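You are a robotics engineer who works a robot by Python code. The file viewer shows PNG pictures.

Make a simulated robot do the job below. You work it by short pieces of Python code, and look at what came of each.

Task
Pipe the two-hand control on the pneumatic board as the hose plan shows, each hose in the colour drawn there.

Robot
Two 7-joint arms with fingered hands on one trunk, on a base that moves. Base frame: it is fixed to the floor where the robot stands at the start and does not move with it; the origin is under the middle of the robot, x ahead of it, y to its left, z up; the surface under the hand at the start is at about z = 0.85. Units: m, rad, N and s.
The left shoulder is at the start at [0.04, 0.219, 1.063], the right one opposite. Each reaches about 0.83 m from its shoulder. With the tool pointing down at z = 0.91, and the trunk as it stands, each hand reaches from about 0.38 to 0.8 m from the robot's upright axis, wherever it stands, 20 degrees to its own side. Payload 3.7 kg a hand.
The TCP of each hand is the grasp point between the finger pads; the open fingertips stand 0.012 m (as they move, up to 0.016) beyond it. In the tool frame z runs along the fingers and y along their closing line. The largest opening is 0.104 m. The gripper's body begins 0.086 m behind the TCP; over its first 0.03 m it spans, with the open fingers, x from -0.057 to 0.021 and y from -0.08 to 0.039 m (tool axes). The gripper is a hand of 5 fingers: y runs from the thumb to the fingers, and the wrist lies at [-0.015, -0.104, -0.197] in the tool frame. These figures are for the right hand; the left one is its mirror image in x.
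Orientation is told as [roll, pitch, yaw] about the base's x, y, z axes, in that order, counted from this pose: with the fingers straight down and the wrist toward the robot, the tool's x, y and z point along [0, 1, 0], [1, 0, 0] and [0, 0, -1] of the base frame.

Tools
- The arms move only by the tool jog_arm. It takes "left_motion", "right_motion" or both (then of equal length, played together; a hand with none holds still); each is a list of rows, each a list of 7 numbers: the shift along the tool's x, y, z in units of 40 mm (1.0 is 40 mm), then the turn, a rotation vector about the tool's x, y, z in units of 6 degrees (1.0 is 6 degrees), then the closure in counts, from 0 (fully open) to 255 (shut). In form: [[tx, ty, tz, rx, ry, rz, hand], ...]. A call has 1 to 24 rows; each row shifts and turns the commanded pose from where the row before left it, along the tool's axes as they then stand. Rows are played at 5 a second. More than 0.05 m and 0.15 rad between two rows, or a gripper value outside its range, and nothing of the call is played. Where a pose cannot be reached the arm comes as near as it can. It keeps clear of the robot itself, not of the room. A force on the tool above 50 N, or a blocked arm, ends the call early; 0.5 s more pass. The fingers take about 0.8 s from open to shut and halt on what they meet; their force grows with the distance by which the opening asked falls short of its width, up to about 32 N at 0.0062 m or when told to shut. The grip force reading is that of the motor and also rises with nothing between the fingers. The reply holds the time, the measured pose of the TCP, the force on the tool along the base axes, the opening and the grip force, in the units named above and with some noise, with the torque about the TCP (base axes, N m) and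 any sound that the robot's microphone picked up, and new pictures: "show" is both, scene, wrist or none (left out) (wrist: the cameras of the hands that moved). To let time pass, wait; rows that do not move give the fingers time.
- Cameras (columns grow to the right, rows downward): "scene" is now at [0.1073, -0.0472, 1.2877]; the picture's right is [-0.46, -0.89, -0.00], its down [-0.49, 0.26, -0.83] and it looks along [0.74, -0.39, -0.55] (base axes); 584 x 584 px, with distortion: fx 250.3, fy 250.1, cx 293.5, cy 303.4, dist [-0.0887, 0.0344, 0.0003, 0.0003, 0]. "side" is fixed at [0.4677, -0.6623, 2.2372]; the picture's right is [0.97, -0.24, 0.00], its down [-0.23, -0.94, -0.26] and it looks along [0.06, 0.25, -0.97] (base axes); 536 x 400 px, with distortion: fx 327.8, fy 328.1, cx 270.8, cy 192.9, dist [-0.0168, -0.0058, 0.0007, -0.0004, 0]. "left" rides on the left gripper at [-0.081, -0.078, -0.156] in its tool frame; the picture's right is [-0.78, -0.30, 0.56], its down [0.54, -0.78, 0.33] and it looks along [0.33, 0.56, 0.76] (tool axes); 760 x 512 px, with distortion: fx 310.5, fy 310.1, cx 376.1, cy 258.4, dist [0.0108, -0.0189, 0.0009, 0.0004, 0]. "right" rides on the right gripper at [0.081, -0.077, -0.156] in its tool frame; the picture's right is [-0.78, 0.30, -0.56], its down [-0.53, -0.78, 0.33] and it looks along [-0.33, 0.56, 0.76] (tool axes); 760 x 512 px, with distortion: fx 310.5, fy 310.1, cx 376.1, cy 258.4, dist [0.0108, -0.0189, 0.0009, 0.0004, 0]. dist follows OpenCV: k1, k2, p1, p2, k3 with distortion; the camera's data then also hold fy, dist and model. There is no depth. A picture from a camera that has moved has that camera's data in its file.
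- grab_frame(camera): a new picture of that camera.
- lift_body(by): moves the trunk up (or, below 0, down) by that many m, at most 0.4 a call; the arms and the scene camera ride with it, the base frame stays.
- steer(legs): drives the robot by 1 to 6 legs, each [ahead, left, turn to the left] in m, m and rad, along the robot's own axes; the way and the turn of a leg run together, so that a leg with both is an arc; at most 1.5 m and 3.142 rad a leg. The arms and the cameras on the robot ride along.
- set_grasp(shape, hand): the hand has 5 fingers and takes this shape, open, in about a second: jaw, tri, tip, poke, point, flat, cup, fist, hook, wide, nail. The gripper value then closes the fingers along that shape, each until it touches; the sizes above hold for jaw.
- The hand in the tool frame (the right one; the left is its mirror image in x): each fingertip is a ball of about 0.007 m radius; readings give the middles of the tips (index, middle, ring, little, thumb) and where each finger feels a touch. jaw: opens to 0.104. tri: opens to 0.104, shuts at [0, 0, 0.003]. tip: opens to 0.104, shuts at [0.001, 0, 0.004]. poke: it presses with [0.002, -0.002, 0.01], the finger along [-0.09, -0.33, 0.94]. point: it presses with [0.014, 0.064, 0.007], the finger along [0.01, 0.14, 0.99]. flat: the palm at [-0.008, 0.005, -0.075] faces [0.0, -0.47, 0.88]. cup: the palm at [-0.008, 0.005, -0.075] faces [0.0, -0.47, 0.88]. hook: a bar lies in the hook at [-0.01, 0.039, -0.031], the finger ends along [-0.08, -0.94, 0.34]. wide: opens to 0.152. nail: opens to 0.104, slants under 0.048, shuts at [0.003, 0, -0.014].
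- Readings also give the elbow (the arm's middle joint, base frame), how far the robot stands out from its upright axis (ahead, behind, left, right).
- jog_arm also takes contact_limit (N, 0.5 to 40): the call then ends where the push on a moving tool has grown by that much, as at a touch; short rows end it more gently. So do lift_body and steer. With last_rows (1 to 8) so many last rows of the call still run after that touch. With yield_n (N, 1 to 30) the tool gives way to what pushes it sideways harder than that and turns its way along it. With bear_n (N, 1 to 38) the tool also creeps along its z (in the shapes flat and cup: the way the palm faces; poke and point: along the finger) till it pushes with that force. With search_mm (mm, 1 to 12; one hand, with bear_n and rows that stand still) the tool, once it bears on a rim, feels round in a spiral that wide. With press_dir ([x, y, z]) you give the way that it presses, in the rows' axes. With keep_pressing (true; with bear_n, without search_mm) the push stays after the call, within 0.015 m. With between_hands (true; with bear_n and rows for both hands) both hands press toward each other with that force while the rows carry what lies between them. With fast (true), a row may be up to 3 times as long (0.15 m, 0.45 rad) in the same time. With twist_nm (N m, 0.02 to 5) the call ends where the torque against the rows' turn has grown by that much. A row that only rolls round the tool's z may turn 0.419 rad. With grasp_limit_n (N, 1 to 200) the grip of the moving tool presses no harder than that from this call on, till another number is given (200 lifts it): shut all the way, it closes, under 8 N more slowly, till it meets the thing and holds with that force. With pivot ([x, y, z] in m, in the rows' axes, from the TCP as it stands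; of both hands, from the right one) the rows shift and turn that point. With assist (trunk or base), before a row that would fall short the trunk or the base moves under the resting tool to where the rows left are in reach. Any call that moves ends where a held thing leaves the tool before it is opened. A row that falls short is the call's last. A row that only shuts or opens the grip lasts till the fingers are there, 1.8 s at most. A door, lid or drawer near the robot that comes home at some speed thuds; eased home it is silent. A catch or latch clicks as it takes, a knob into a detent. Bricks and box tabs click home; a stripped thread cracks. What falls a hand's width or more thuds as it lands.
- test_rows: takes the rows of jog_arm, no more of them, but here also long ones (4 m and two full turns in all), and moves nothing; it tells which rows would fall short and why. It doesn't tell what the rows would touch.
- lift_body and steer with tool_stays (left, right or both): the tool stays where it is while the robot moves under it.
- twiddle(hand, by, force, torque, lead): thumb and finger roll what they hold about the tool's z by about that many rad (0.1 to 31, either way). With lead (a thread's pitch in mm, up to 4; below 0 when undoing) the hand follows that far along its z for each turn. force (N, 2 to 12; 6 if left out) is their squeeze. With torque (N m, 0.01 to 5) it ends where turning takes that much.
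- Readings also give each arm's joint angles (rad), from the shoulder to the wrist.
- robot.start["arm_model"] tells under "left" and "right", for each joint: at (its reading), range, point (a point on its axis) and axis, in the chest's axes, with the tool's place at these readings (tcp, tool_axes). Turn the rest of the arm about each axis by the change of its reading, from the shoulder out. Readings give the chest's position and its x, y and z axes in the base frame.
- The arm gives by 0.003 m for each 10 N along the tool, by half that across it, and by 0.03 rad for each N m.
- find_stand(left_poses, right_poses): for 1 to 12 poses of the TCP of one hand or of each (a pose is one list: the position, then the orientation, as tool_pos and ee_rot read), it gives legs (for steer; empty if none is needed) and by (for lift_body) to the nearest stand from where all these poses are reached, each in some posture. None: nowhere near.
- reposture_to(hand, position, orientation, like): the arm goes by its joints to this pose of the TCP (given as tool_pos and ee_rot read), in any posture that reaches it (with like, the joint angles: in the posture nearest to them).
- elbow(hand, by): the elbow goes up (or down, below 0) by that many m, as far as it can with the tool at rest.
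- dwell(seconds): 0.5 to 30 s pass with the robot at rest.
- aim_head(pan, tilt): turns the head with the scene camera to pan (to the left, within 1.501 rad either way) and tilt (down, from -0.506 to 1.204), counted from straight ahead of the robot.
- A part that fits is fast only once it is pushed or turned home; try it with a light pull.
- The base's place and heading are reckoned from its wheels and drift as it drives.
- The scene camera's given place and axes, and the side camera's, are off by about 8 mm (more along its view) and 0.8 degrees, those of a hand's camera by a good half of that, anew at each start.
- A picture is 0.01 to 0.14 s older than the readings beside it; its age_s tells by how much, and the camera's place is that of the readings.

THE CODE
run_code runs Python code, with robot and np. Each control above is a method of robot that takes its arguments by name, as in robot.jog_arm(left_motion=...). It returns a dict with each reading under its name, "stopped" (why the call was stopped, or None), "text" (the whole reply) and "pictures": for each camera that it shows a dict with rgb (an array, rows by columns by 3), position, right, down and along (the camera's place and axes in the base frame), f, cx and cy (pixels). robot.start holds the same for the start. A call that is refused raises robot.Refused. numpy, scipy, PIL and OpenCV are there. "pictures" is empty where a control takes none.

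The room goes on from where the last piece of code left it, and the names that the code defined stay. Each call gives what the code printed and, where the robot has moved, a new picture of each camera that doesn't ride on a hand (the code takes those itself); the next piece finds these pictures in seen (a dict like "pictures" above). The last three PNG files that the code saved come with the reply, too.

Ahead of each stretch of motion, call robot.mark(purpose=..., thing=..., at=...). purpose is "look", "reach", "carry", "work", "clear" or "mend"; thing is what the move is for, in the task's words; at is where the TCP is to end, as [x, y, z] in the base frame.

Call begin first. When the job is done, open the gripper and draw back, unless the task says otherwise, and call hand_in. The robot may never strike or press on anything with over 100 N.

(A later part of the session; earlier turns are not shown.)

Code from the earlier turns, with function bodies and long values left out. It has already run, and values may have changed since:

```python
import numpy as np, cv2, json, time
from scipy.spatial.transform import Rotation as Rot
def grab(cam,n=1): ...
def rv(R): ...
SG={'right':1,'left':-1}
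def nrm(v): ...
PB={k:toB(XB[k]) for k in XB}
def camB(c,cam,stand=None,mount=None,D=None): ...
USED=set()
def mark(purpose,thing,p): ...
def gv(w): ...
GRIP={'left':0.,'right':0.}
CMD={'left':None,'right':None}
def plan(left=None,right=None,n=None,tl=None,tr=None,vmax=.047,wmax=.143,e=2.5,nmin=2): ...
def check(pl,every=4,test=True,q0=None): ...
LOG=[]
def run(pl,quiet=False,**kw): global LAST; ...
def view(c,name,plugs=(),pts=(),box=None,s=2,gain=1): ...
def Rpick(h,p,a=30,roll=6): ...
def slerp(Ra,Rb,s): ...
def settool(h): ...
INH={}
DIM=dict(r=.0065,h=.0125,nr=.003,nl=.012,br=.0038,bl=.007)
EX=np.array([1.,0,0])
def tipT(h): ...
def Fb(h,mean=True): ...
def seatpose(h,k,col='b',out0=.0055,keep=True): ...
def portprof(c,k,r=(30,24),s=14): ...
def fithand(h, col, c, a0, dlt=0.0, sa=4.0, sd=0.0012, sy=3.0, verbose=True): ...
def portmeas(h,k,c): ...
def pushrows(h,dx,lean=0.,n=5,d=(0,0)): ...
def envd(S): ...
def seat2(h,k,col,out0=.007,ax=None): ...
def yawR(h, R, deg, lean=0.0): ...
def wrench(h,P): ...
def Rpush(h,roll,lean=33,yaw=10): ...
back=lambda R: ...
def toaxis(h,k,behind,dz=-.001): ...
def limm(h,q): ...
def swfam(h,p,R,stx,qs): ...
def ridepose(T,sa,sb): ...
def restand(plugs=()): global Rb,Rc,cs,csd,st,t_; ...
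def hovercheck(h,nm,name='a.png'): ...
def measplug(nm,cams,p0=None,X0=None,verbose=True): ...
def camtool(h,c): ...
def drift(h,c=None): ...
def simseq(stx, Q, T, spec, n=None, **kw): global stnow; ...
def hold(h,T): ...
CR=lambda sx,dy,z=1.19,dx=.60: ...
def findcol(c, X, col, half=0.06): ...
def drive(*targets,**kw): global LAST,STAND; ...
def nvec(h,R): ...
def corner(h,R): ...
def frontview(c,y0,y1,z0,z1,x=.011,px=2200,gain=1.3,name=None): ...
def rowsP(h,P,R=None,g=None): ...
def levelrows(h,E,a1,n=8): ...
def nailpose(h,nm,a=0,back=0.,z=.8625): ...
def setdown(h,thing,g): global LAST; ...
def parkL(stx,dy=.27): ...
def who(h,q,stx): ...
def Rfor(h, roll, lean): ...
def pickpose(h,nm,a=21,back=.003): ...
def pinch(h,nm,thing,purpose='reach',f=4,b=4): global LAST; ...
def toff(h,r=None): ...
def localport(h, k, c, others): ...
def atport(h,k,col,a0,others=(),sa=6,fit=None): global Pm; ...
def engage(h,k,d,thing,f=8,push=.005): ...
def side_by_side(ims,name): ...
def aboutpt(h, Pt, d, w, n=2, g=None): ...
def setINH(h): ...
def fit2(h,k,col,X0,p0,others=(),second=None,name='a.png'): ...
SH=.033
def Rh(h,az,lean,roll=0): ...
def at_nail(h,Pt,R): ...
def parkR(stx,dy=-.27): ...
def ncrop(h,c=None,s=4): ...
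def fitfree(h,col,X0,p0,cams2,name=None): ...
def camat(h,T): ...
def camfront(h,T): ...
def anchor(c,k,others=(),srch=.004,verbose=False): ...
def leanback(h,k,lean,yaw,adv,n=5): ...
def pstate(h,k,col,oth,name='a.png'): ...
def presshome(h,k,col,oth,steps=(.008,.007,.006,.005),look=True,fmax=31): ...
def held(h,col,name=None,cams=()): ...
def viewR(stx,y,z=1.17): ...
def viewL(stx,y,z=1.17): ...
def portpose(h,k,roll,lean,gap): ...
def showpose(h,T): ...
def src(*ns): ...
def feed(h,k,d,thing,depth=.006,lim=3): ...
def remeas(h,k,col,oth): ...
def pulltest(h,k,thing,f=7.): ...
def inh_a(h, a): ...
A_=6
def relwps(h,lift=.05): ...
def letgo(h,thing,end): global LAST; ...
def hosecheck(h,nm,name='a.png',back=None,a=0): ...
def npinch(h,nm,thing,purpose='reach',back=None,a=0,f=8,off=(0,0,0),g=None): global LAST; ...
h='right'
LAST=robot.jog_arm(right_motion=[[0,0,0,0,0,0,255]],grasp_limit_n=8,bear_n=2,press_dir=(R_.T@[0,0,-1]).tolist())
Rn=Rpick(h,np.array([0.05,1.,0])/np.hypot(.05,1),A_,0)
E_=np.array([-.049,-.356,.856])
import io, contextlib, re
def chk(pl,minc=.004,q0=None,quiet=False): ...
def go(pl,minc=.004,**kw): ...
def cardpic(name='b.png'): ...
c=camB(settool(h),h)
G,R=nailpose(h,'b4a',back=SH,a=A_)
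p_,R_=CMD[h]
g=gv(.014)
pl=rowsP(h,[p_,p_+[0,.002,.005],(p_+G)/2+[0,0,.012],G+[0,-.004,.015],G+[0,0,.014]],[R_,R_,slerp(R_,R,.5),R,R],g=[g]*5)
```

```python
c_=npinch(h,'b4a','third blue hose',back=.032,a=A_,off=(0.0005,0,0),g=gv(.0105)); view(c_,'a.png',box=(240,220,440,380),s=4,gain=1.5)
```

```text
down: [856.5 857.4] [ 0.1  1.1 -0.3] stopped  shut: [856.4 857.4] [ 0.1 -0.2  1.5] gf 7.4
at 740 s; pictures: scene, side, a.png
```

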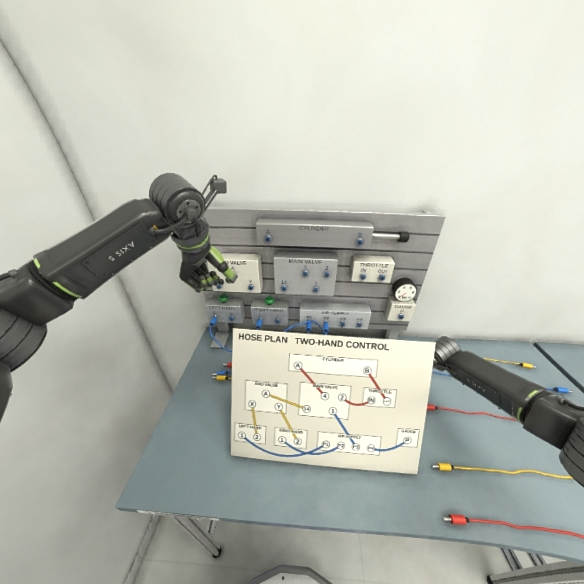

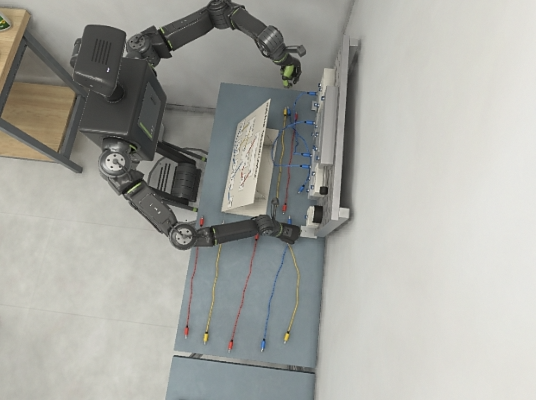

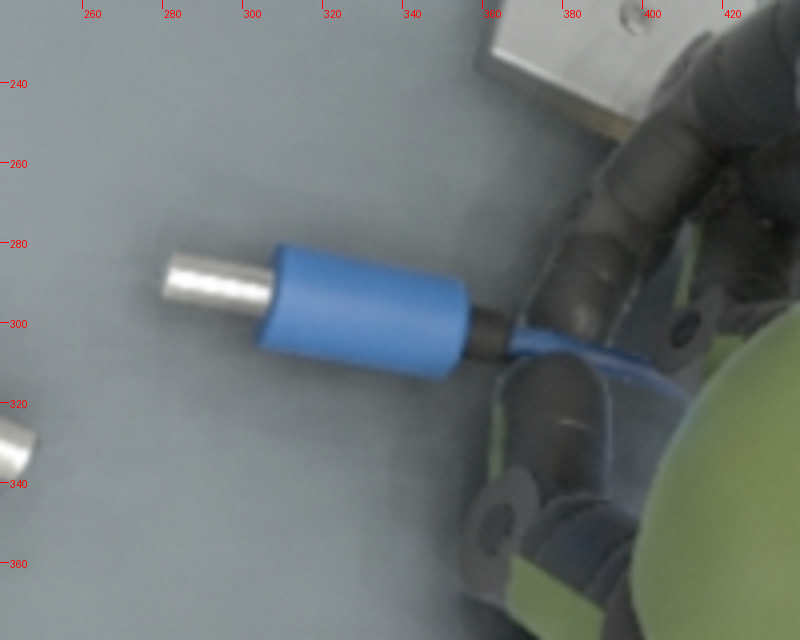

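```python
r=robot.grab_frame(camera='right'); print({k_:r.get(k_) for k_ in ('right_grip_width','right_gripper_force','right_fingertips','right_touch')}); print(LAST['text'])
c=camB(grab('right',3),'right'); view(c,'a.png',box=(240,220,440,380),s=4,gain=1.5)
```

```text
{'right_grip_width': None, 'right_gripper_force': None, 'right_fingertips': None, 'right_touch': None}
t: 739.7
left_tool_pos: [0.7275, -0.0256, 1.1712]
left_ee_rot: [-0.379, 0.436, 0.665]
left_contact_force: [-0.9, -0.1, 0.5]
left_mean force: [0.01, 0.04, 0.14]
left_torque: [0.02, 0.01, -0.02]
left_grip_width: 0.0186
left_gripper_force: 0.2
left_shape: nail
left_fingertips: [[-0.0032, 0.0151, -0.0139], [0.0092, -0.004, -0.0467], [0.0251, -0.0069, -0.0551], [0.0359, -0.0076, -0.0616], [-0.0033, -0.0167, -0.0143]]
left_joint angles: [1.669, 0.641, -1.253, 1.456, -1.854, 1.717, -1.154]
left_elbow: [0.5372, 0.2815, 1.2726]
right_tool_pos: [0.6072, -0.498, 0.8426]
right_ee_rot: [0.106, -0.001, -0.508]
right_contact_force: [0.3, 0.7, 2.6]
right_mean force: [-0.03, -0.21, 1.46]
right_torque: [0.01, 0.0, -0.02]
right_grip_width: 0.0
right_gripper_force: 7.4
right_shape: nail
right_fingertips: [[0.0036, 0.0051, -0.0135], [-0.0089, -0.0039, -0.0514], [-0.0249, -0.0076, -0.0599], [-0.0347, -0.0078, -0.0658], [0.0032, -0.0084, -0.0145]]
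right_touch: [[0.0046, 0.0069, -0.0064], -, -, -, -]
right_joint angles: [1.124, 0.7, -1.426, 1.056, -2.15, 0.682, -2.402]
right_elbow: [0.2173, -0.4563, 1.1296]
right joints allow a turn about the tool's z of: [1.222, -0.175]
trunk travel left (down, up): [-0.474, -0.002]
robot x, y, heading: [0.1129, 0.0228, -0.371]
stands out: [0.702, 0.285, 0.469, 0.474]
chest position: [0.1163, 0.0216, 1.2357]
chest axes: [[0.9308, -0.3655, -0.0032], [0.3655, 0.9308, 0.0002], [0.0029, -0.0013, 1.0]]
head pan, tilt: [0.052, 0.618]
at 740 s; pictures: a.png
```

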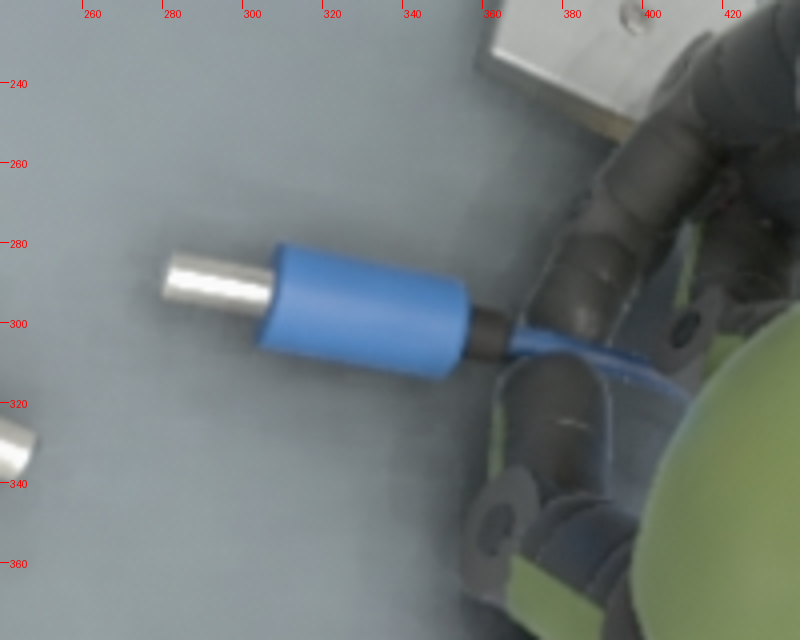

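```python
for r in LOG[-45:]:
    for x in ('left','right'):
        if r.get(x+'_shape')=='nail' and r[x+'_gripper_force']>3:
            f=np.array(r[x+'_fingertips']); print(r['t'],x,f[0],f[4],'sep %.1f'%((f[0,1]-f[4,1])*1000),r[x+'_gripper_force'],r.get(x+'_touch'))
```

```text
659.9 left [-0.004  0.003 -0.013] [-0.003 -0.008 -0.015] sep 11.0 7.8 None
662.8 left [-0.005  0.004 -0.015] [-0.003 -0.008 -0.015] sep 11.3 7.8 None
665.3 left [-0.005  0.004 -0.015] [-0.003 -0.008 -0.015] sep 11.3 8.3 None
672.4 left [-0.005  0.004 -0.015] [-0.003 -0.008 -0.016] sep 11.8 8.1 None
673.7 left [-0.004  0.003 -0.015] [-0.003 -0.008 -0.016] sep 11.3 7.7 None
674.4 left [-0.004  0.003 -0.015] [-0.003 -0.008 -0.016] sep 11.3 8.1 None
676.1 left [-0.004  0.002 -0.014] [-0.003 -0.008 -0.016] sep 10.5 7.8 None
677.7 left [-0.004  0.001 -0.015] [-0.002 -0.005 -0.016] sep 6.1 24.6 None
678.5 left [-0.004  0.001 -0.015] [-0.002 -0.005 -0.016] sep 6.1 24.1 [[-0.0044, -0.0013, -0.0122], None, None, None, None]
679.7 left [-0.004  0.001 -0.015] [-0.002 -0.005 -0.016] sep 6.1 23.7 [[-0.0049, -0.0004, -0.0119], None, None, None, None]
680.9 left [-0.005  0.002 -0.015] [-0.002 -0.005 -0.016] sep 6.5 23.0 None
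681.6 left [-0.005  0.001 -0.013] [-0.002 -0.005 -0.016] sep 5.9 24.3 None
692.7 left [-0.004  0.004 -0.013] [-0.003 -0.009 -0.014] sep 12.5 6.7 [[-0.007, 0.0086, -0.006], None, None, None, [0.0017, -0.0038, -0.0065]]
697.8 left [-0.004  0.003 -0.014] [-0.003 -0.008 -0.014] sep 11.1 7.6 None
700.3 left [-0.004  0.003 -0.014] [-0.003 -0.008 -0.014] sep 11.1 7.7 None
702.0 left [-0.004  0.003 -0.014] [-0.003 -0.008 -0.014] sep 11.1 8.5 None
703.2 left [-0.004  0.003 -0.014] [-0.003 -0.008 -0.014] sep 11.1 8.2 None
705.0 left [-0.004  0.003 -0.014] [-0.003 -0.008 -0.014] sep 11.1 8.2 None
706.5 left [-0.005  0.002 -0.015] [-0.004 -0.004 -0.015] sep 6.3 23.8 None
707.5 left [-0.005  0.002 -0.015] [-0.002 -0.005 -0.015] sep 6.9 23.9 [[-0.0062, -0.0013, -0.0106], None, None, None, None]
708.6 left [-0.005  0.002 -0.015] [-0.002 -0.005 -0.015] sep 6.9 24.2 [[-0.0053, -0.0011, -0.0122], None, None, None, None]
709.8 left [-0.005  0.002 -0.014] [-0.002 -0.005 -0.015] sep 7.0 19.1 None
710.6 left [-0.005  0.002 -0.014] [-0.002 -0.005 -0.015] sep 7.0 24.1 None
728.3 right [ 0.005  0.004 -0.012] [ 0.003 -0.01  -0.015] sep 14.4 8.0 None
730.1 right [ 0.005  0.004 -0.012] [ 0.003 -0.01  -0.015] sep 14.4 8.0 None
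732.9 right [ 0.005  0.004 -0.012] [ 0.003 -0.01  -0.015] sep 14.4 8.2 None
739.7 right [ 0.004  0.005 -0.013] [ 0.003 -0.008 -0.015] sep 13.5 7.4 [[0.0046, 0.0069, -0.0064], None, None, None, None]
at 740 s; pictures: none, as the robot has not moved
```

```python
p_,R_=CMD[h]; INH['right']=inh_a('right',A_); Tp=portpose('right','P3',24,20,.012)
mark('carry','third blue hose plug to P3',Tp[0])
pl=plan(right=[(p_+[0,-.002,.012],R_,255),(p_+[-.004,-.018,.07],R_,255)],n=7); go(pl)
T_=CMD[h]; X,p=fitfree(h,'b',T_[0]+T_[1]@INH[h][0],T_[1]@nrm(INH[h][1]+[0,-.2,0]),[],name='a.png'); print(LAST['right_fingertips'][0],LAST['right_fingertips'][4],LAST.get('right_touch'))
```

```text
rows 7
right card 0.020 gus 0.055 board 0.011 table -0.016 wall 0.113 other 0.318 chest 0.170 -err -0.000 lim 0.568
  ! right joints allow a turn about the tool's z of: [1.396, -0.175]
r p [ -42.9 -338.7  911.5] F [ 0.9  0.6 -0.5] T [ 0.02 -0.01 -0.04] w 0.0000 gf 4 q [ 1.22  0.81 -1.4   1.2  -2.08  0.81 -2.44] sw 87 dev [ 0.9 -0.9 -1.5] 0.2deg
  plug in tool [31.9 -6.2 -3.2] a 20.7 yaw -13.3 boot end - pads [10.8 -1.1 -0.2] [103]
[0.0043, 0.0046, -0.0124] [0.0023, -0.0102, -0.0152] None
at 742 s; pictures: scene, side, a.png
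```

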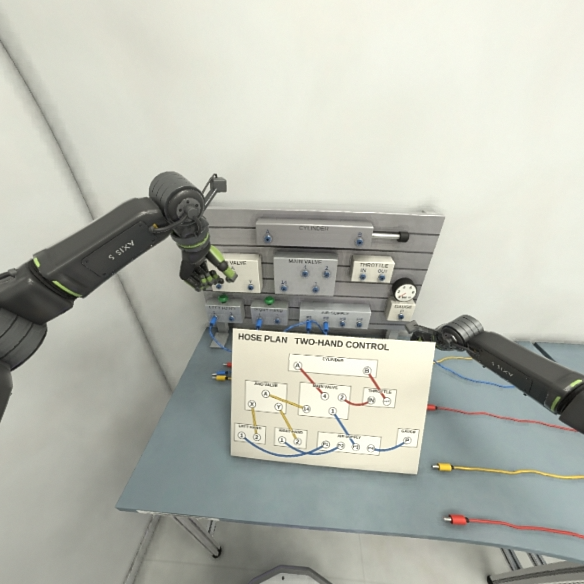

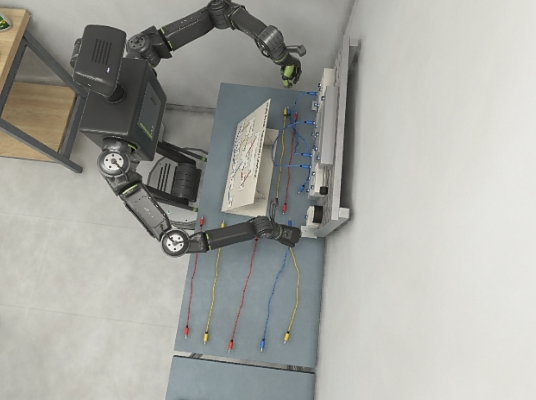

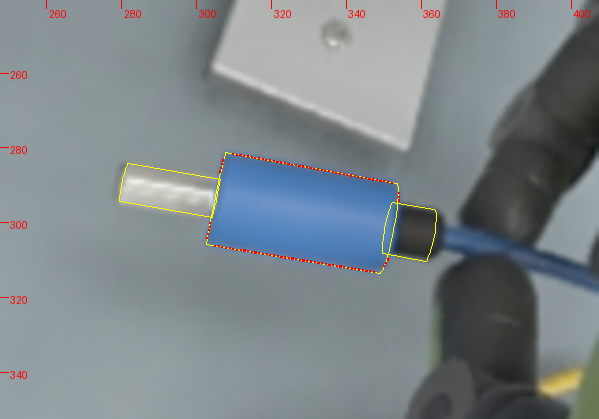

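```python
LAST=robot.jog_arm(right_motion=[[0,0,0,0,0,0,255]]*2,grasp_limit_n=12); LOG.append(LAST); f=np.array(LAST['right_fingertips']); print(f[0],f[4],LAST['right_gripper_force'],LAST.get('right_touch'))
T_=CMD[h]; X,p=fitfree(h,'b',T_[0]+T_[1]@INH[h][0],T_[1]@INH[h][1],[],name='a.png')
```

```text
[ 0.004  0.005 -0.012] [ 0.003 -0.009 -0.016] 6.0 None
  plug in tool [31.6 -6.7 -3.1] a 21.5 yaw -14.2 boot end - pads [10.4 -1.8 -0.1] [102]
at 743 s; pictures: scene, side, a.png
```

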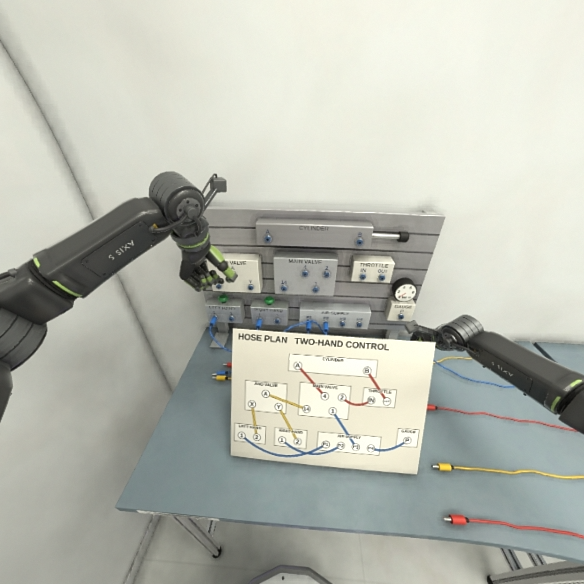

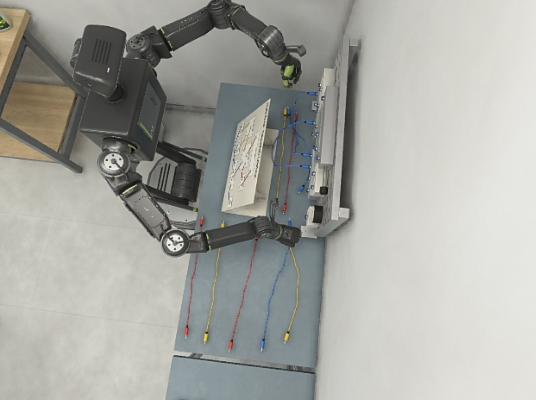

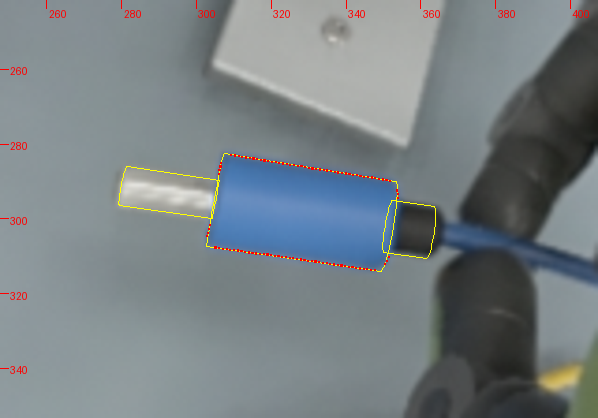

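```python
def align(a,b):
    a=nrm(a); b=nrm(b); v=np.cross(a,b); s=np.linalg.norm(v); return np.eye(3) if s<1e-9 else Rot.from_rotvec(v/s*np.arctan2(s,a@b)).as_matrix()
def portpose2(h,k,roll,el,gap,yw=0.):
    pt=INH[h][1]; a=np.degrees(np.arctan2(pt[2],pt[0]*SG[h])); R=Rh(h,0,a+el,roll)
    R=align(R@pt,[np.cos(np.radians(el)),np.sin(np.radians(yw)),np.sin(np.radians(el))])@R; return PB[k]-EX*gap-R@tipT(h),R
k='P3'; oth=('P4','M1'); p_,R_=CMD[h]
for roll in (18,24):
    Tp=portpose2(h,k,roll,2,.02); showpose(h,Tp)
    pl=plan(right=[(np.array([-.055,-.325,.99]),slerp(R_,Tp[1],.15),255),(np.array([-.07,-.27,1.04]),slerp(R_,Tp[1],.5),255),(np.array([-.078,-.19,1.03]),slerp(R_,Tp[1],.85),255),(Tp[0]+[-.002,-.012,.02],Tp[1],255),(Tp[0],Tp[1],255)]); chk(pl)
```

```text
camera [-0.043 -0.107  1.155] at engagement x -0.018 plug dir [ 0.999 -0.     0.035]
rows 19
right card 0.006 gus 0.052 board 0.014 table 0.060 wall 0.118 other 0.145 chest 0.111 -err -0.000 lim 0.103
   camera [-0.043 -0.125  1.156] at engagement x -0.018 plug dir [0.999 0.    0.035]
rows 19
right card 0.011 gus 0.051 board 0.014 table 0.060 wall 0.118 other 0.165 chest 0.118 -err -0.000 lim 0.165
at 743 s; pictures: none, as the robot has not moved
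```

```python
Tp=portpose2(h,k,23,2,.02); mark('carry','third blue hose plug to P3',Tp[0])
pl=plan(right=[(np.array([-.055,-.325,.99]),slerp(R_,Tp[1],.15),255),(np.array([-.07,-.27,1.04]),slerp(R_,Tp[1],.5),255),(np.array([-.078,-.19,1.03]),slerp(R_,Tp[1],.85),255),(Tp[0]+[-.002,-.012,.02],Tp[1],255),(Tp[0],Tp[1],255)]); go(pl)
view(camB(grab('right',2),'right'),'b.png',s=1.3,gain=1.4)
d=remeas(h,k,'b',oth); print(INH[h])
```

```text
rows 19
right card 0.010 gus 0.051 board 0.014 table 0.060 wall 0.118 other 0.161 chest 0.117 -err -0.000 lim 0.154
  ! right joints allow a turn about the tool's z of: [4.189, -1.571]
r p [ -75.  -121.1  964. ] F [ 0.5  0.4 -0.7] T [0.01 0.   0.  ] w 0.0000 gf 5 q [ 1.32  0.22 -1.31  1.12 -2.23  1.77 -0.35] sw 73 dev [-2.  -2.7 -1.9] 0.8deg
   2-view: tip->port [20.4  5.9 -1. ] dir [ 0.995 -0.073  0.068] edges [105, 48] tips-plug [-32.8   2.7  -5.2]
(array([ 0.034, -0.007, -0.003]), array([ 0.936, -0.189,  0.296]))
at 749 s; pictures: scene, side, b.png, a.png
```

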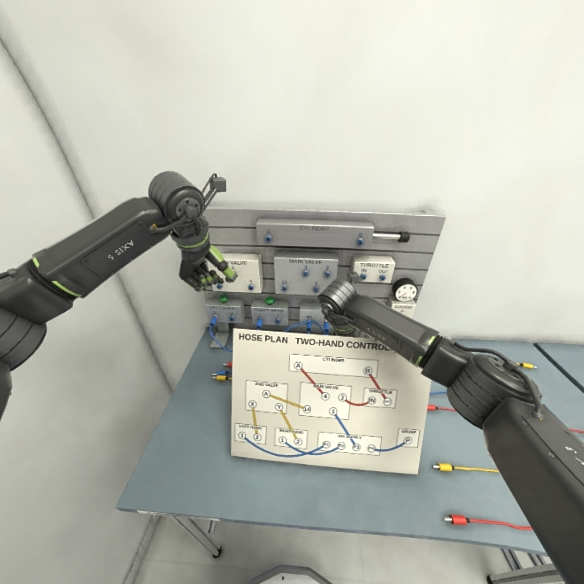

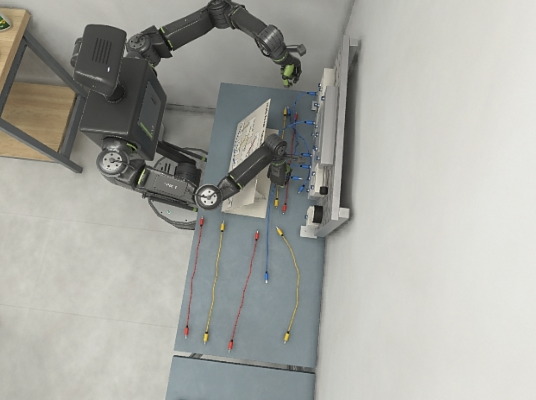

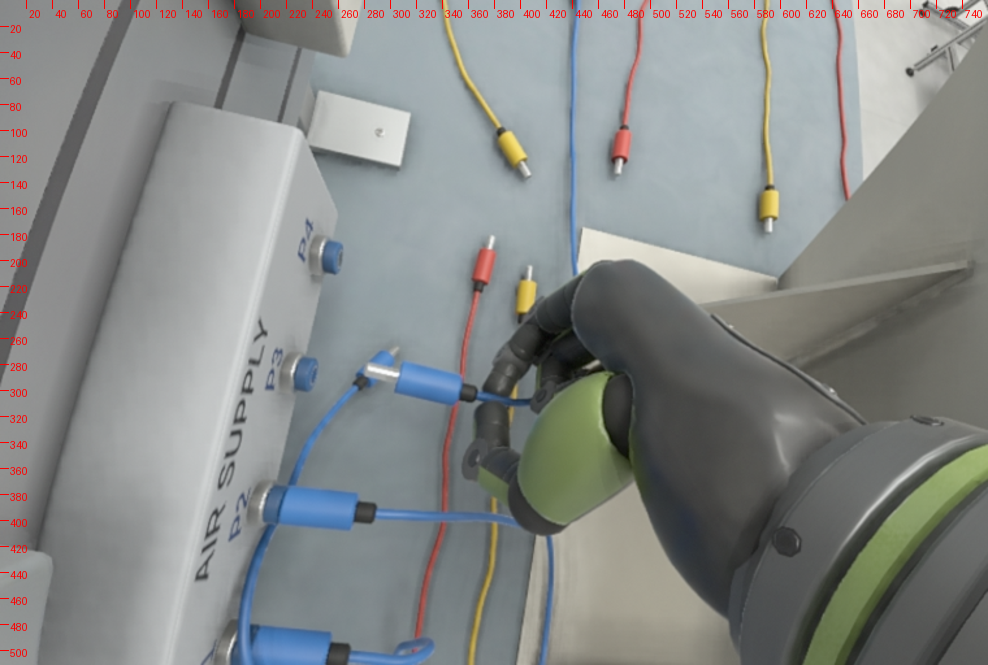

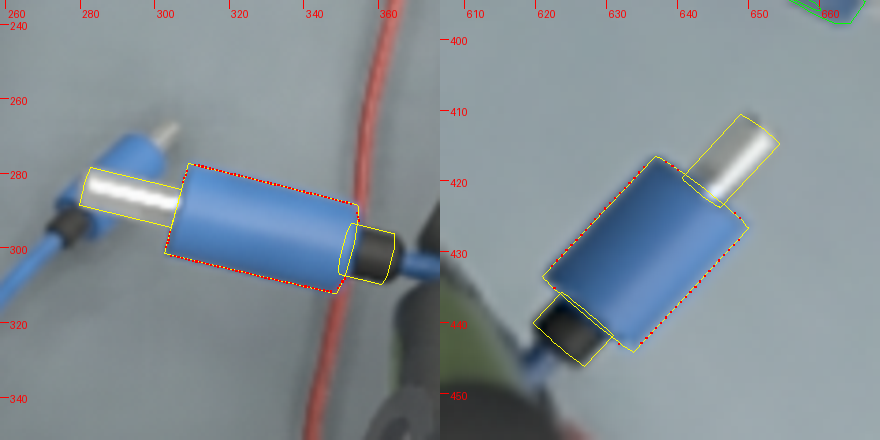

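```python
def approach(h,k,thing,gap=.0035,el=2.,kw=1.):
    tip=fit2.X+fit2.p*(DIM['h']+DIM['nl']); d=PB[k]-tip; w=rv(align(fit2.p,[1,0,np.tan(np.radians(el))]))*kw
    dd=d-EX*gap; mark('carry',thing,CMD[h][0]+dd); n=max(2,int(np.ceil(np.linalg.norm(dd)/.006)))
    p,R=CMD[h]; S=np.linspace(0,1,n+1)[1:]; SL=np.minimum(1,S*1.4); Qs=[Rot.from_rotvec(w*s).as_matrix() for s in SL]
    pl=rowsP(h,[tip+np.r_[dd[0]*s,dd[1:]*sl]+Q@(p-tip) for s,sl,Q in zip(S,SL,Qs)],[Q@R for Q in Qs]); showpose(h,(pl[h]['P'][-1],pl[h]['R'][-1]))
    return go(pl,contact_limit=3,quiet=True)
approach(h,k,'third blue hose plug to P3'); d=remeas(h,k,'b',oth); print(Fb(h))
```

```text
camera [-0.021 -0.119  1.154] at engagement x -0.013 plug dir [ 0.999 -0.     0.035]
rows 3
right card 0.014 gus 0.056 board 0.008 table 0.099 wall 0.115 other 0.167 chest 0.117 -err -0.000 lim 0.251
   2-view: tip->port [ 2.7 -0.1 -1. ] dir [ 0.999 -0.007  0.045] edges [94, 48] tips-plug [-34.3  -0.1  -5.6]
[-0.   0.5  0.3]
at 750 s; pictures: scene, side, a.png
```

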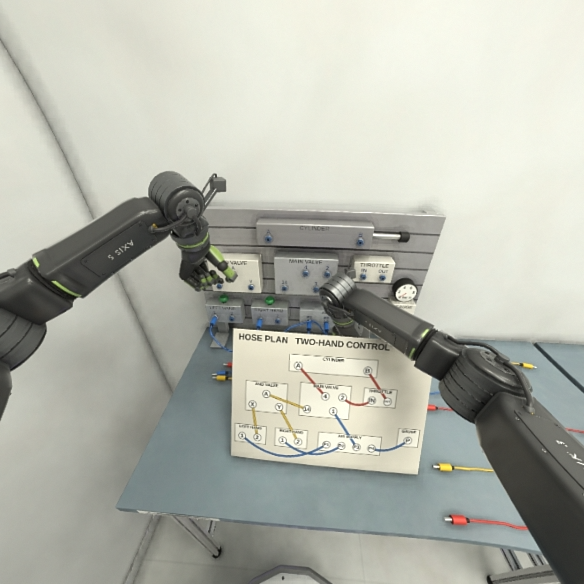

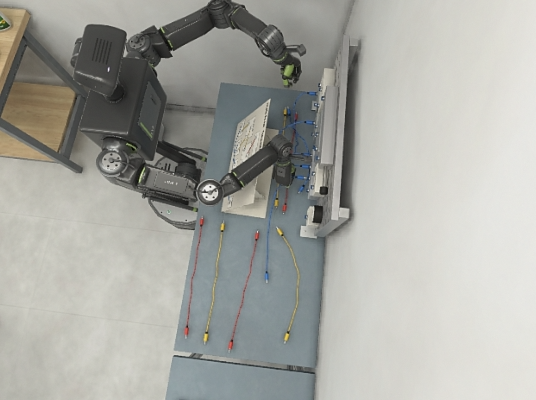

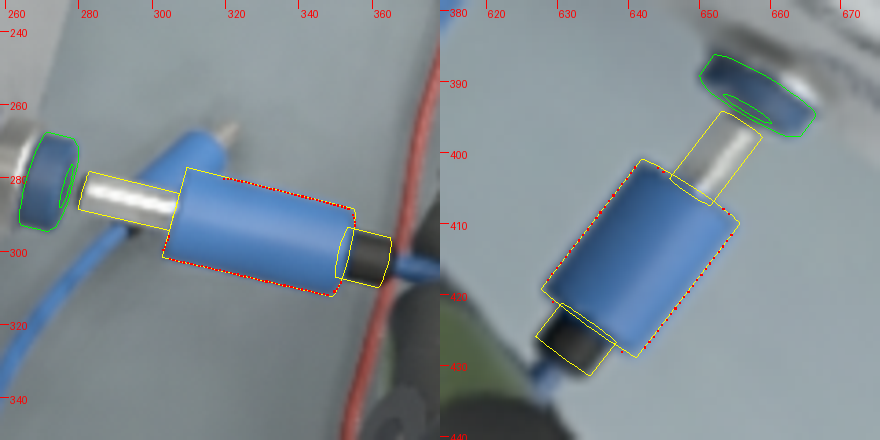

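```python
feed(h,k,d,'third blue hose plug into P3'); print(Fb(h)); d=remeas(h,k,'b',oth); f=np.array(LAST['right_fingertips']); print(f[0],f[4],LAST['right_gripper_force'],LAST.get('right_touch'))
```

```text
STOPPED stopped in row 7 (right hand): the force on the tool changed by as much as was asked; the commanded pose now lies on the row's line, as far along as the tool got
  ! right joints allow a turn about the tool's z of: [0.524, -3.84]
  ! stopped in row 7 (right hand): the force on the tool changed by as much as was asked; the commanded pose now lies on the row's line, as far along as the tool got
r p [ -51.6 -119.3  964.7] F [-2.1 -0.1  0.4] T [ 0.01 -0.05  0.01] w 0.0000 gf 11 q [ 1.35  0.16 -1.32  0.94 -2.22  1.7  -0.51] sw 74 dev [-0.1  1.1  0.2] 0.2deg
[-2.1 -0.1  0.4]
   2-view: tip->port [-3.4  0.1  0.4] dir [ 0.999 -0.04   0.012] edges [85, 48] tips-plug [-32.5   1.3  -6.1]
[ 0.004  0.005 -0.015] [ 0.003 -0.009 -0.016] 10.6 None
at 752 s; pictures: scene, side, a.png
```

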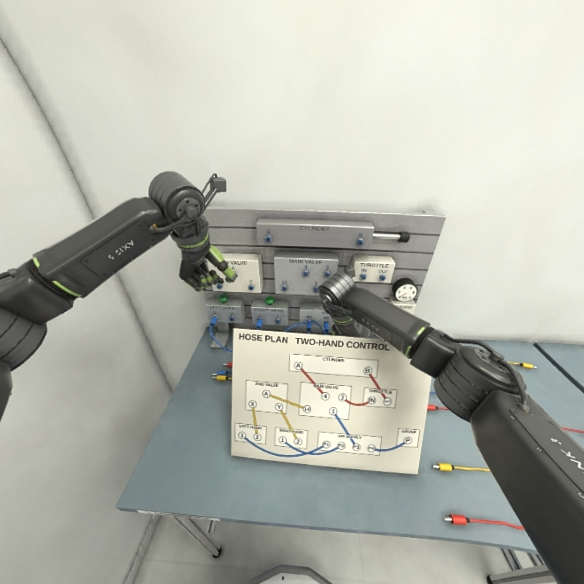

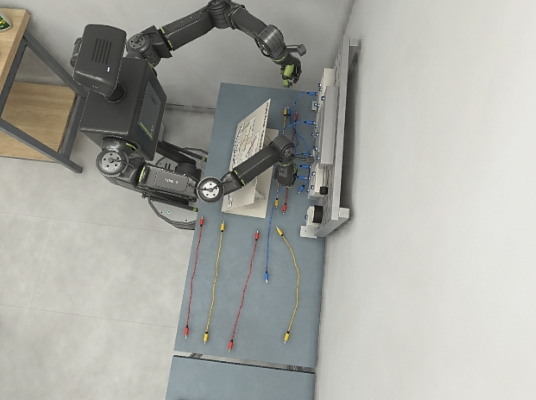

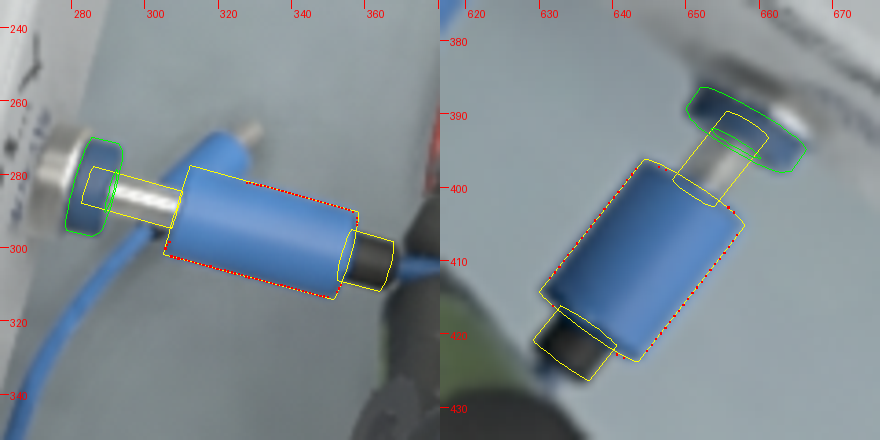

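```python
mark('work','third blue hose plug into P3',CMD[h][0]+EX*.005)
pl=leanback(h,k,4,0,.0055,n=4); print(camfront(h,(pl[h]['P'][-1],pl[h]['R'][-1]))); go(pl,quiet=True)
cmd=CMD[h]; fit2(h,k,'b',fit2.X,fit2.p,oth); CMD[h]=cmd; print(wrench(h,PB[k])); f=np.array(LAST['right_fingertips']); print(f[0],f[4],LAST['right_gripper_force'],LAST.get('right_touch'))
```

```text
[-0.02  -0.119  1.154]
rows 4
right card 0.010 gus 0.066 board 0.003 table 0.097 wall 0.110 other 0.163 chest 0.114 -err -0.000 lim 0.315
   2-view: tip->port [-6.  -0.1  0.1] dir [ 1.    -0.003 -0.012] edges [87, 49] tips-plug [-31.1  -0.7  -6.4]
(array([-1.8, -0.2, -0.3]), array([ 0.013, -0.054, -0.014]))
[ 0.004  0.005 -0.015] [ 0.003 -0.009 -0.016] 12.2 None
at 753 s; pictures: scene, side, a.png
```

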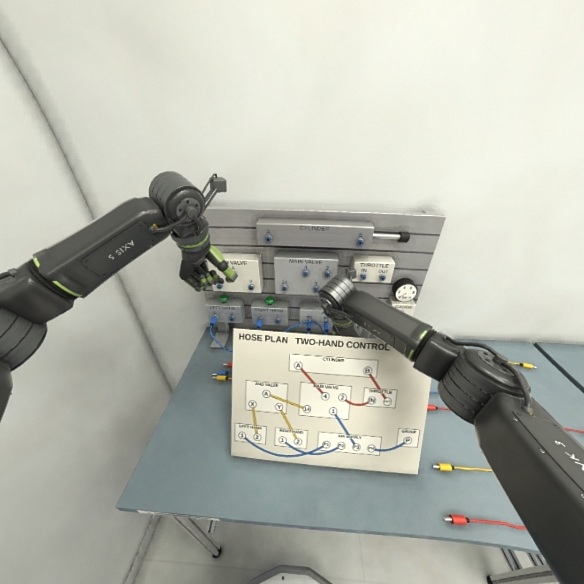

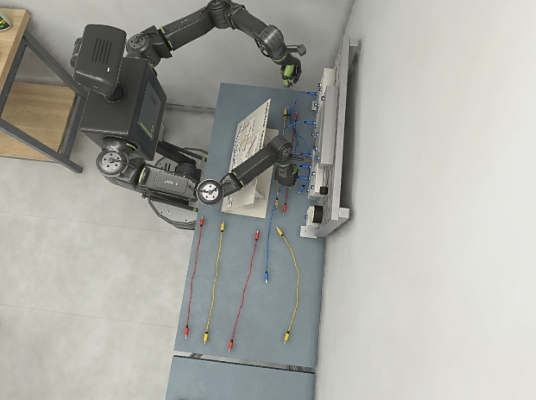

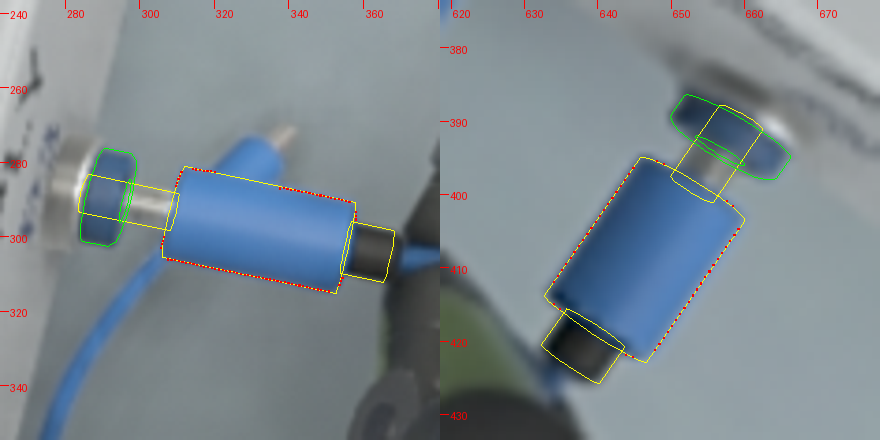

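```python
p_,R_=CMD[h]; n_=nvec(h,R_); mark('work','third blue hose plug into P3, centre the grip',p_+n_*.004); g=gv(.005)
run(rowsP(h,[p_,p_+n_*.002,p_+n_*.004],g=[g]*3),quiet=True); GRIP[h]=g
cmd=CMD[h]; fit2(h,k,'b',fit2.X,fit2.p,oth); CMD[h]=cmd; print(wrench(h,PB[k])); f=np.array(LAST['right_fingertips']); print(f[0],f[4],LAST['right_gripper_force'],LAST.get('right_touch'))
view(camB(grab('right',3),'right'),'b.png',box=(270,240,430,360),s=5,gain=1.5)
```

```text
2-view: tip->port [-6.1 -0.1  0.3] dir [0.999 0.043 0.009] edges [81, 46] tips-plug [-29.7  -1.7  -3.3]
(array([ 0.3, -0.6,  0.3]), array([-0.015,  0.029,  0.019]))
[ 0.004  0.01  -0.013] [ 0.002 -0.011 -0.014] 0.1 None
at 755 s; pictures: scene, side, a.png, b.png
```

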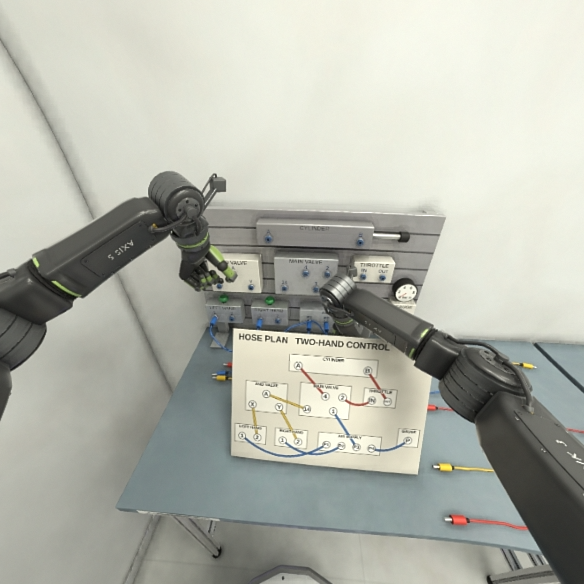

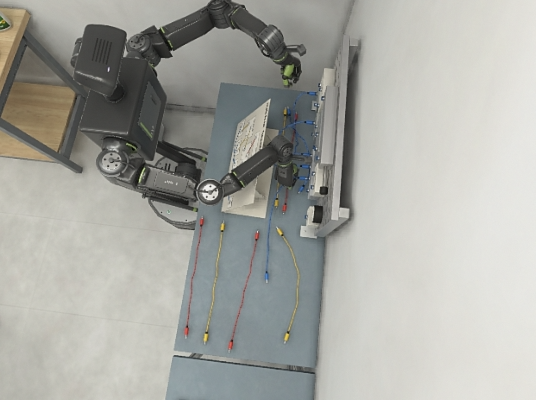

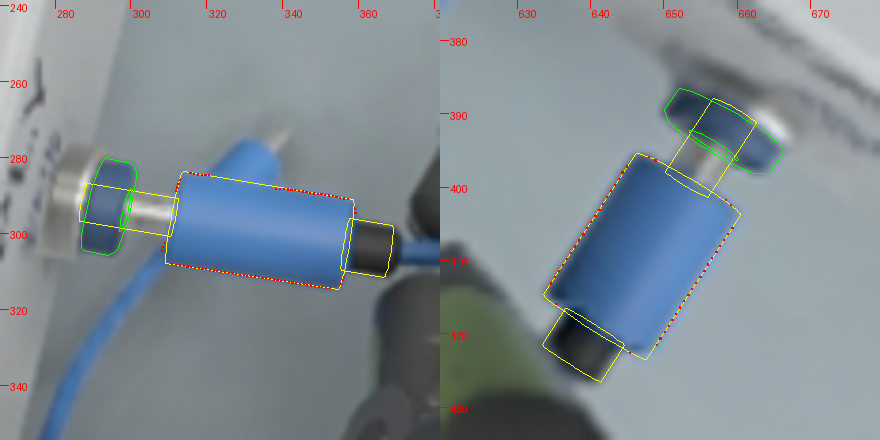

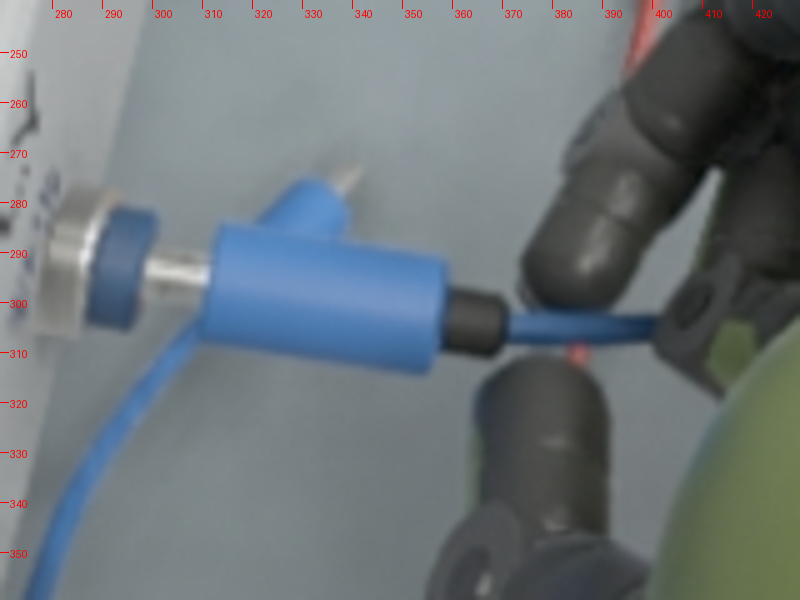

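```python
p_,R_=CMD[h]; mark('work','third blue hose plug into P3',p_+EX*.015)
run(rowsP(h,[p_+n_*.0015,p_+n_*.0015,p_+n_*.0015+EX*.003],g=[g,255,255]),quiet=True,grasp_limit_n=24); GRIP[h]=255
cmd=CMD[h]; fit2(h,k,'b',fit2.X,fit2.p,oth); CMD[h]=cmd; print(wrench(h,PB[k])); f=np.array(LAST['right_fingertips']); print(f[0],f[4],LAST['right_gripper_force'],LAST.get('right_touch'))
```

```text
2-view: tip->port [-6.4 -0.1  0.2] dir [ 0.998  0.062 -0.005] edges [78, 46] tips-plug [-30.   -0.6  -2.2]
(array([-7.8,  1.1, -0.4]), array([ 0.034, -0.025, -0.063]))
[ 0.004  0.004 -0.014] [ 0.003 -0.007 -0.015] 23.8 [[0.009, 0.0016, -0.0119], None, None, None, [0.0079, -0.0046, -0.0122]]
at 756 s; pictures: scene, side, a.png
```

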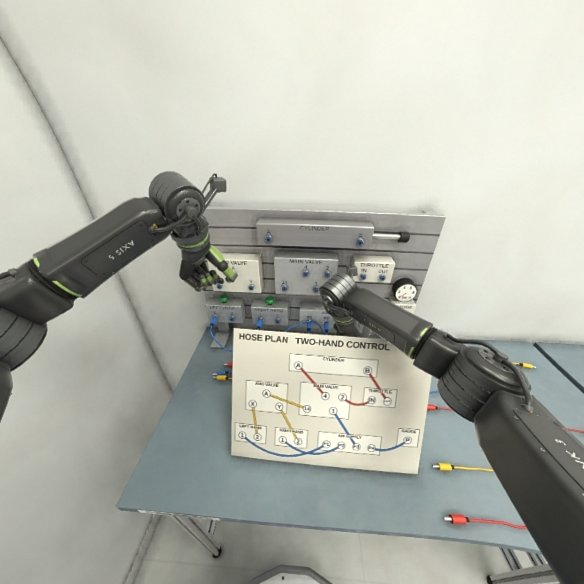

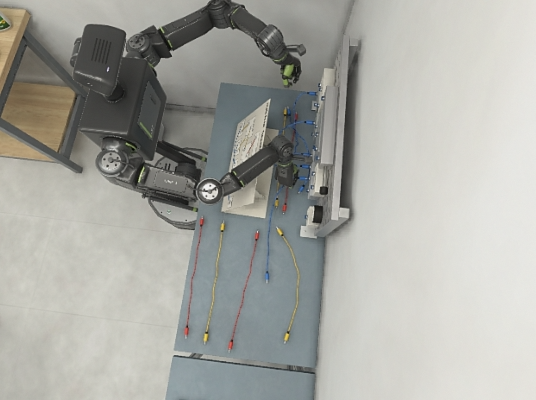

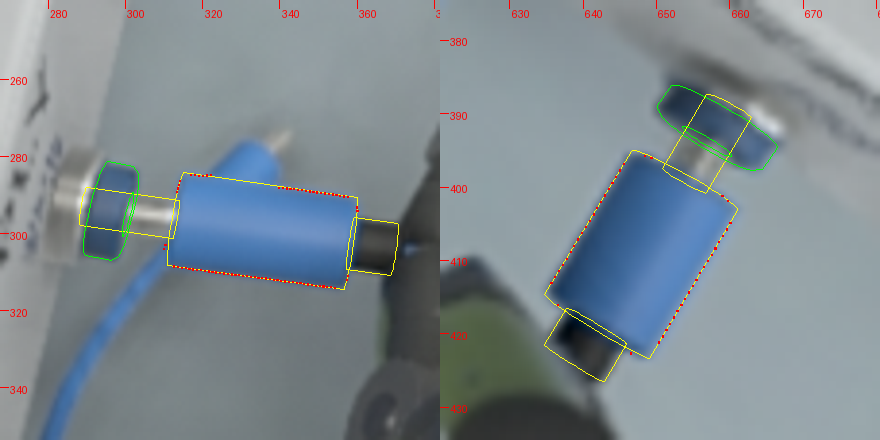

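```python
ok=presshome(h,k,'b',oth,steps=(.006,.006,.005,.004)); print(ok); cmd=CMD[h]; fit2(h,k,'b',fit2.X,fit2.p,oth); CMD[h]=cmd; print(wrench(h,PB[k]))
```

```text
step 0 [ 1.1 -0.4] [-15.    0.4   0.5] [-0.011 -0.02  -0.032] NO TOUCH []
   2-view: tip->port [-8.5 -0.2  0.1] dir [0.999 0.04  0.006] edges [84, 47] tips-plug [-29.2  -1.9  -0.7]
 step 1 [ 0.6 -0.4] [-19.1  -0.8  -0.8] [-0.008 -0.068  0.057] NO TOUCH ['heard: snap']
True
   2-view: tip->port [-12.7  -0.1  -0.1] dir [1.    0.005 0.013] edges [70, 44] tips-plug [-30.4  -3.2  -1.7]
(array([-19.1,  -0.8,  -0.8]), array([-0.008, -0.068,  0.057]))
at 758 s; pictures: scene, side, a.png
```

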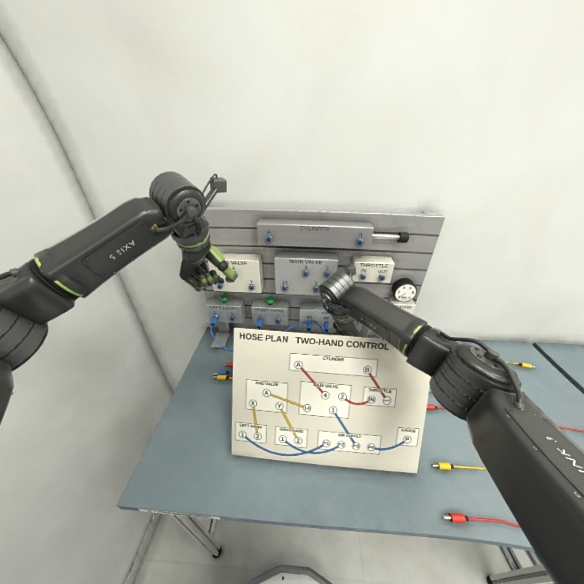

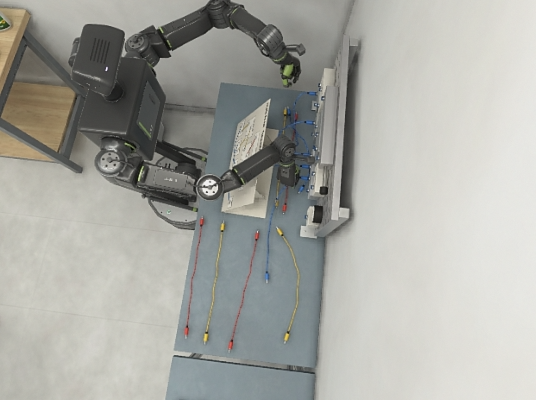

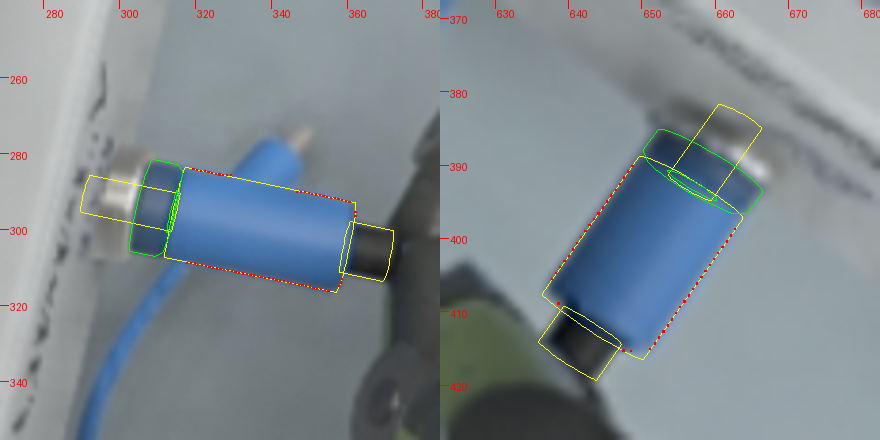

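```python
im=pulltest(h,k,'third blue hose plug in P3',f=6); im.save('a.png')
csd=camB(grab('side',4),'side'); r=findcol(csd,np.array([-.13,-.52,.857]),'b'); print(r)
X,p=measplug('b4b',[csd],X0=r[0],p0=np.array([0,-1.,0]))
```

```text
pull [ 6.  -0.5  0.1] []
(array([-0.115, -0.52 ,  0.857]), array([-0.161,  0.987,  0.   ]))
b4b [-116. -521.  857.] az -84.2 moved 1.4
at 759 s; pictures: scene, side, a.png
```

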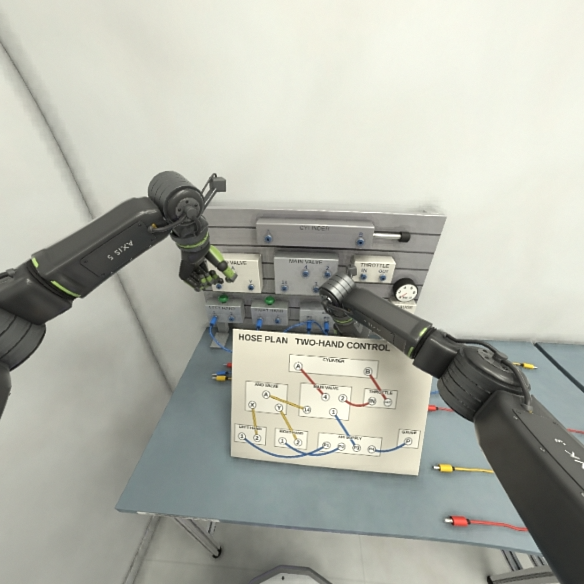

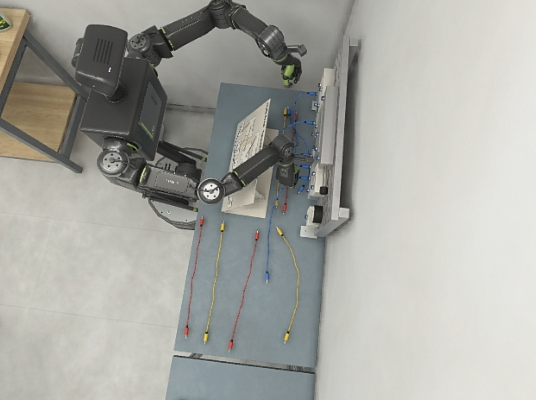

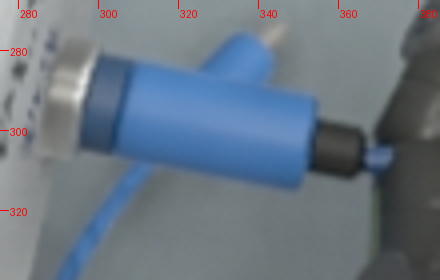

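```python
USED.add('P3'); cr=camB(grab('right',4),'right'); cl=camB(grab('left',4),'left'); cs=camB(grab('scene',3),'scene')
view(cr,'a.png',box=(220,150,480,512),s=3,gain=1.5); view(cl,'b.png',box=(330,220,720,512),s=3,gain=1.5); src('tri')
```

```text
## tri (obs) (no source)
at 759 s; pictures: a.png, b.png
```

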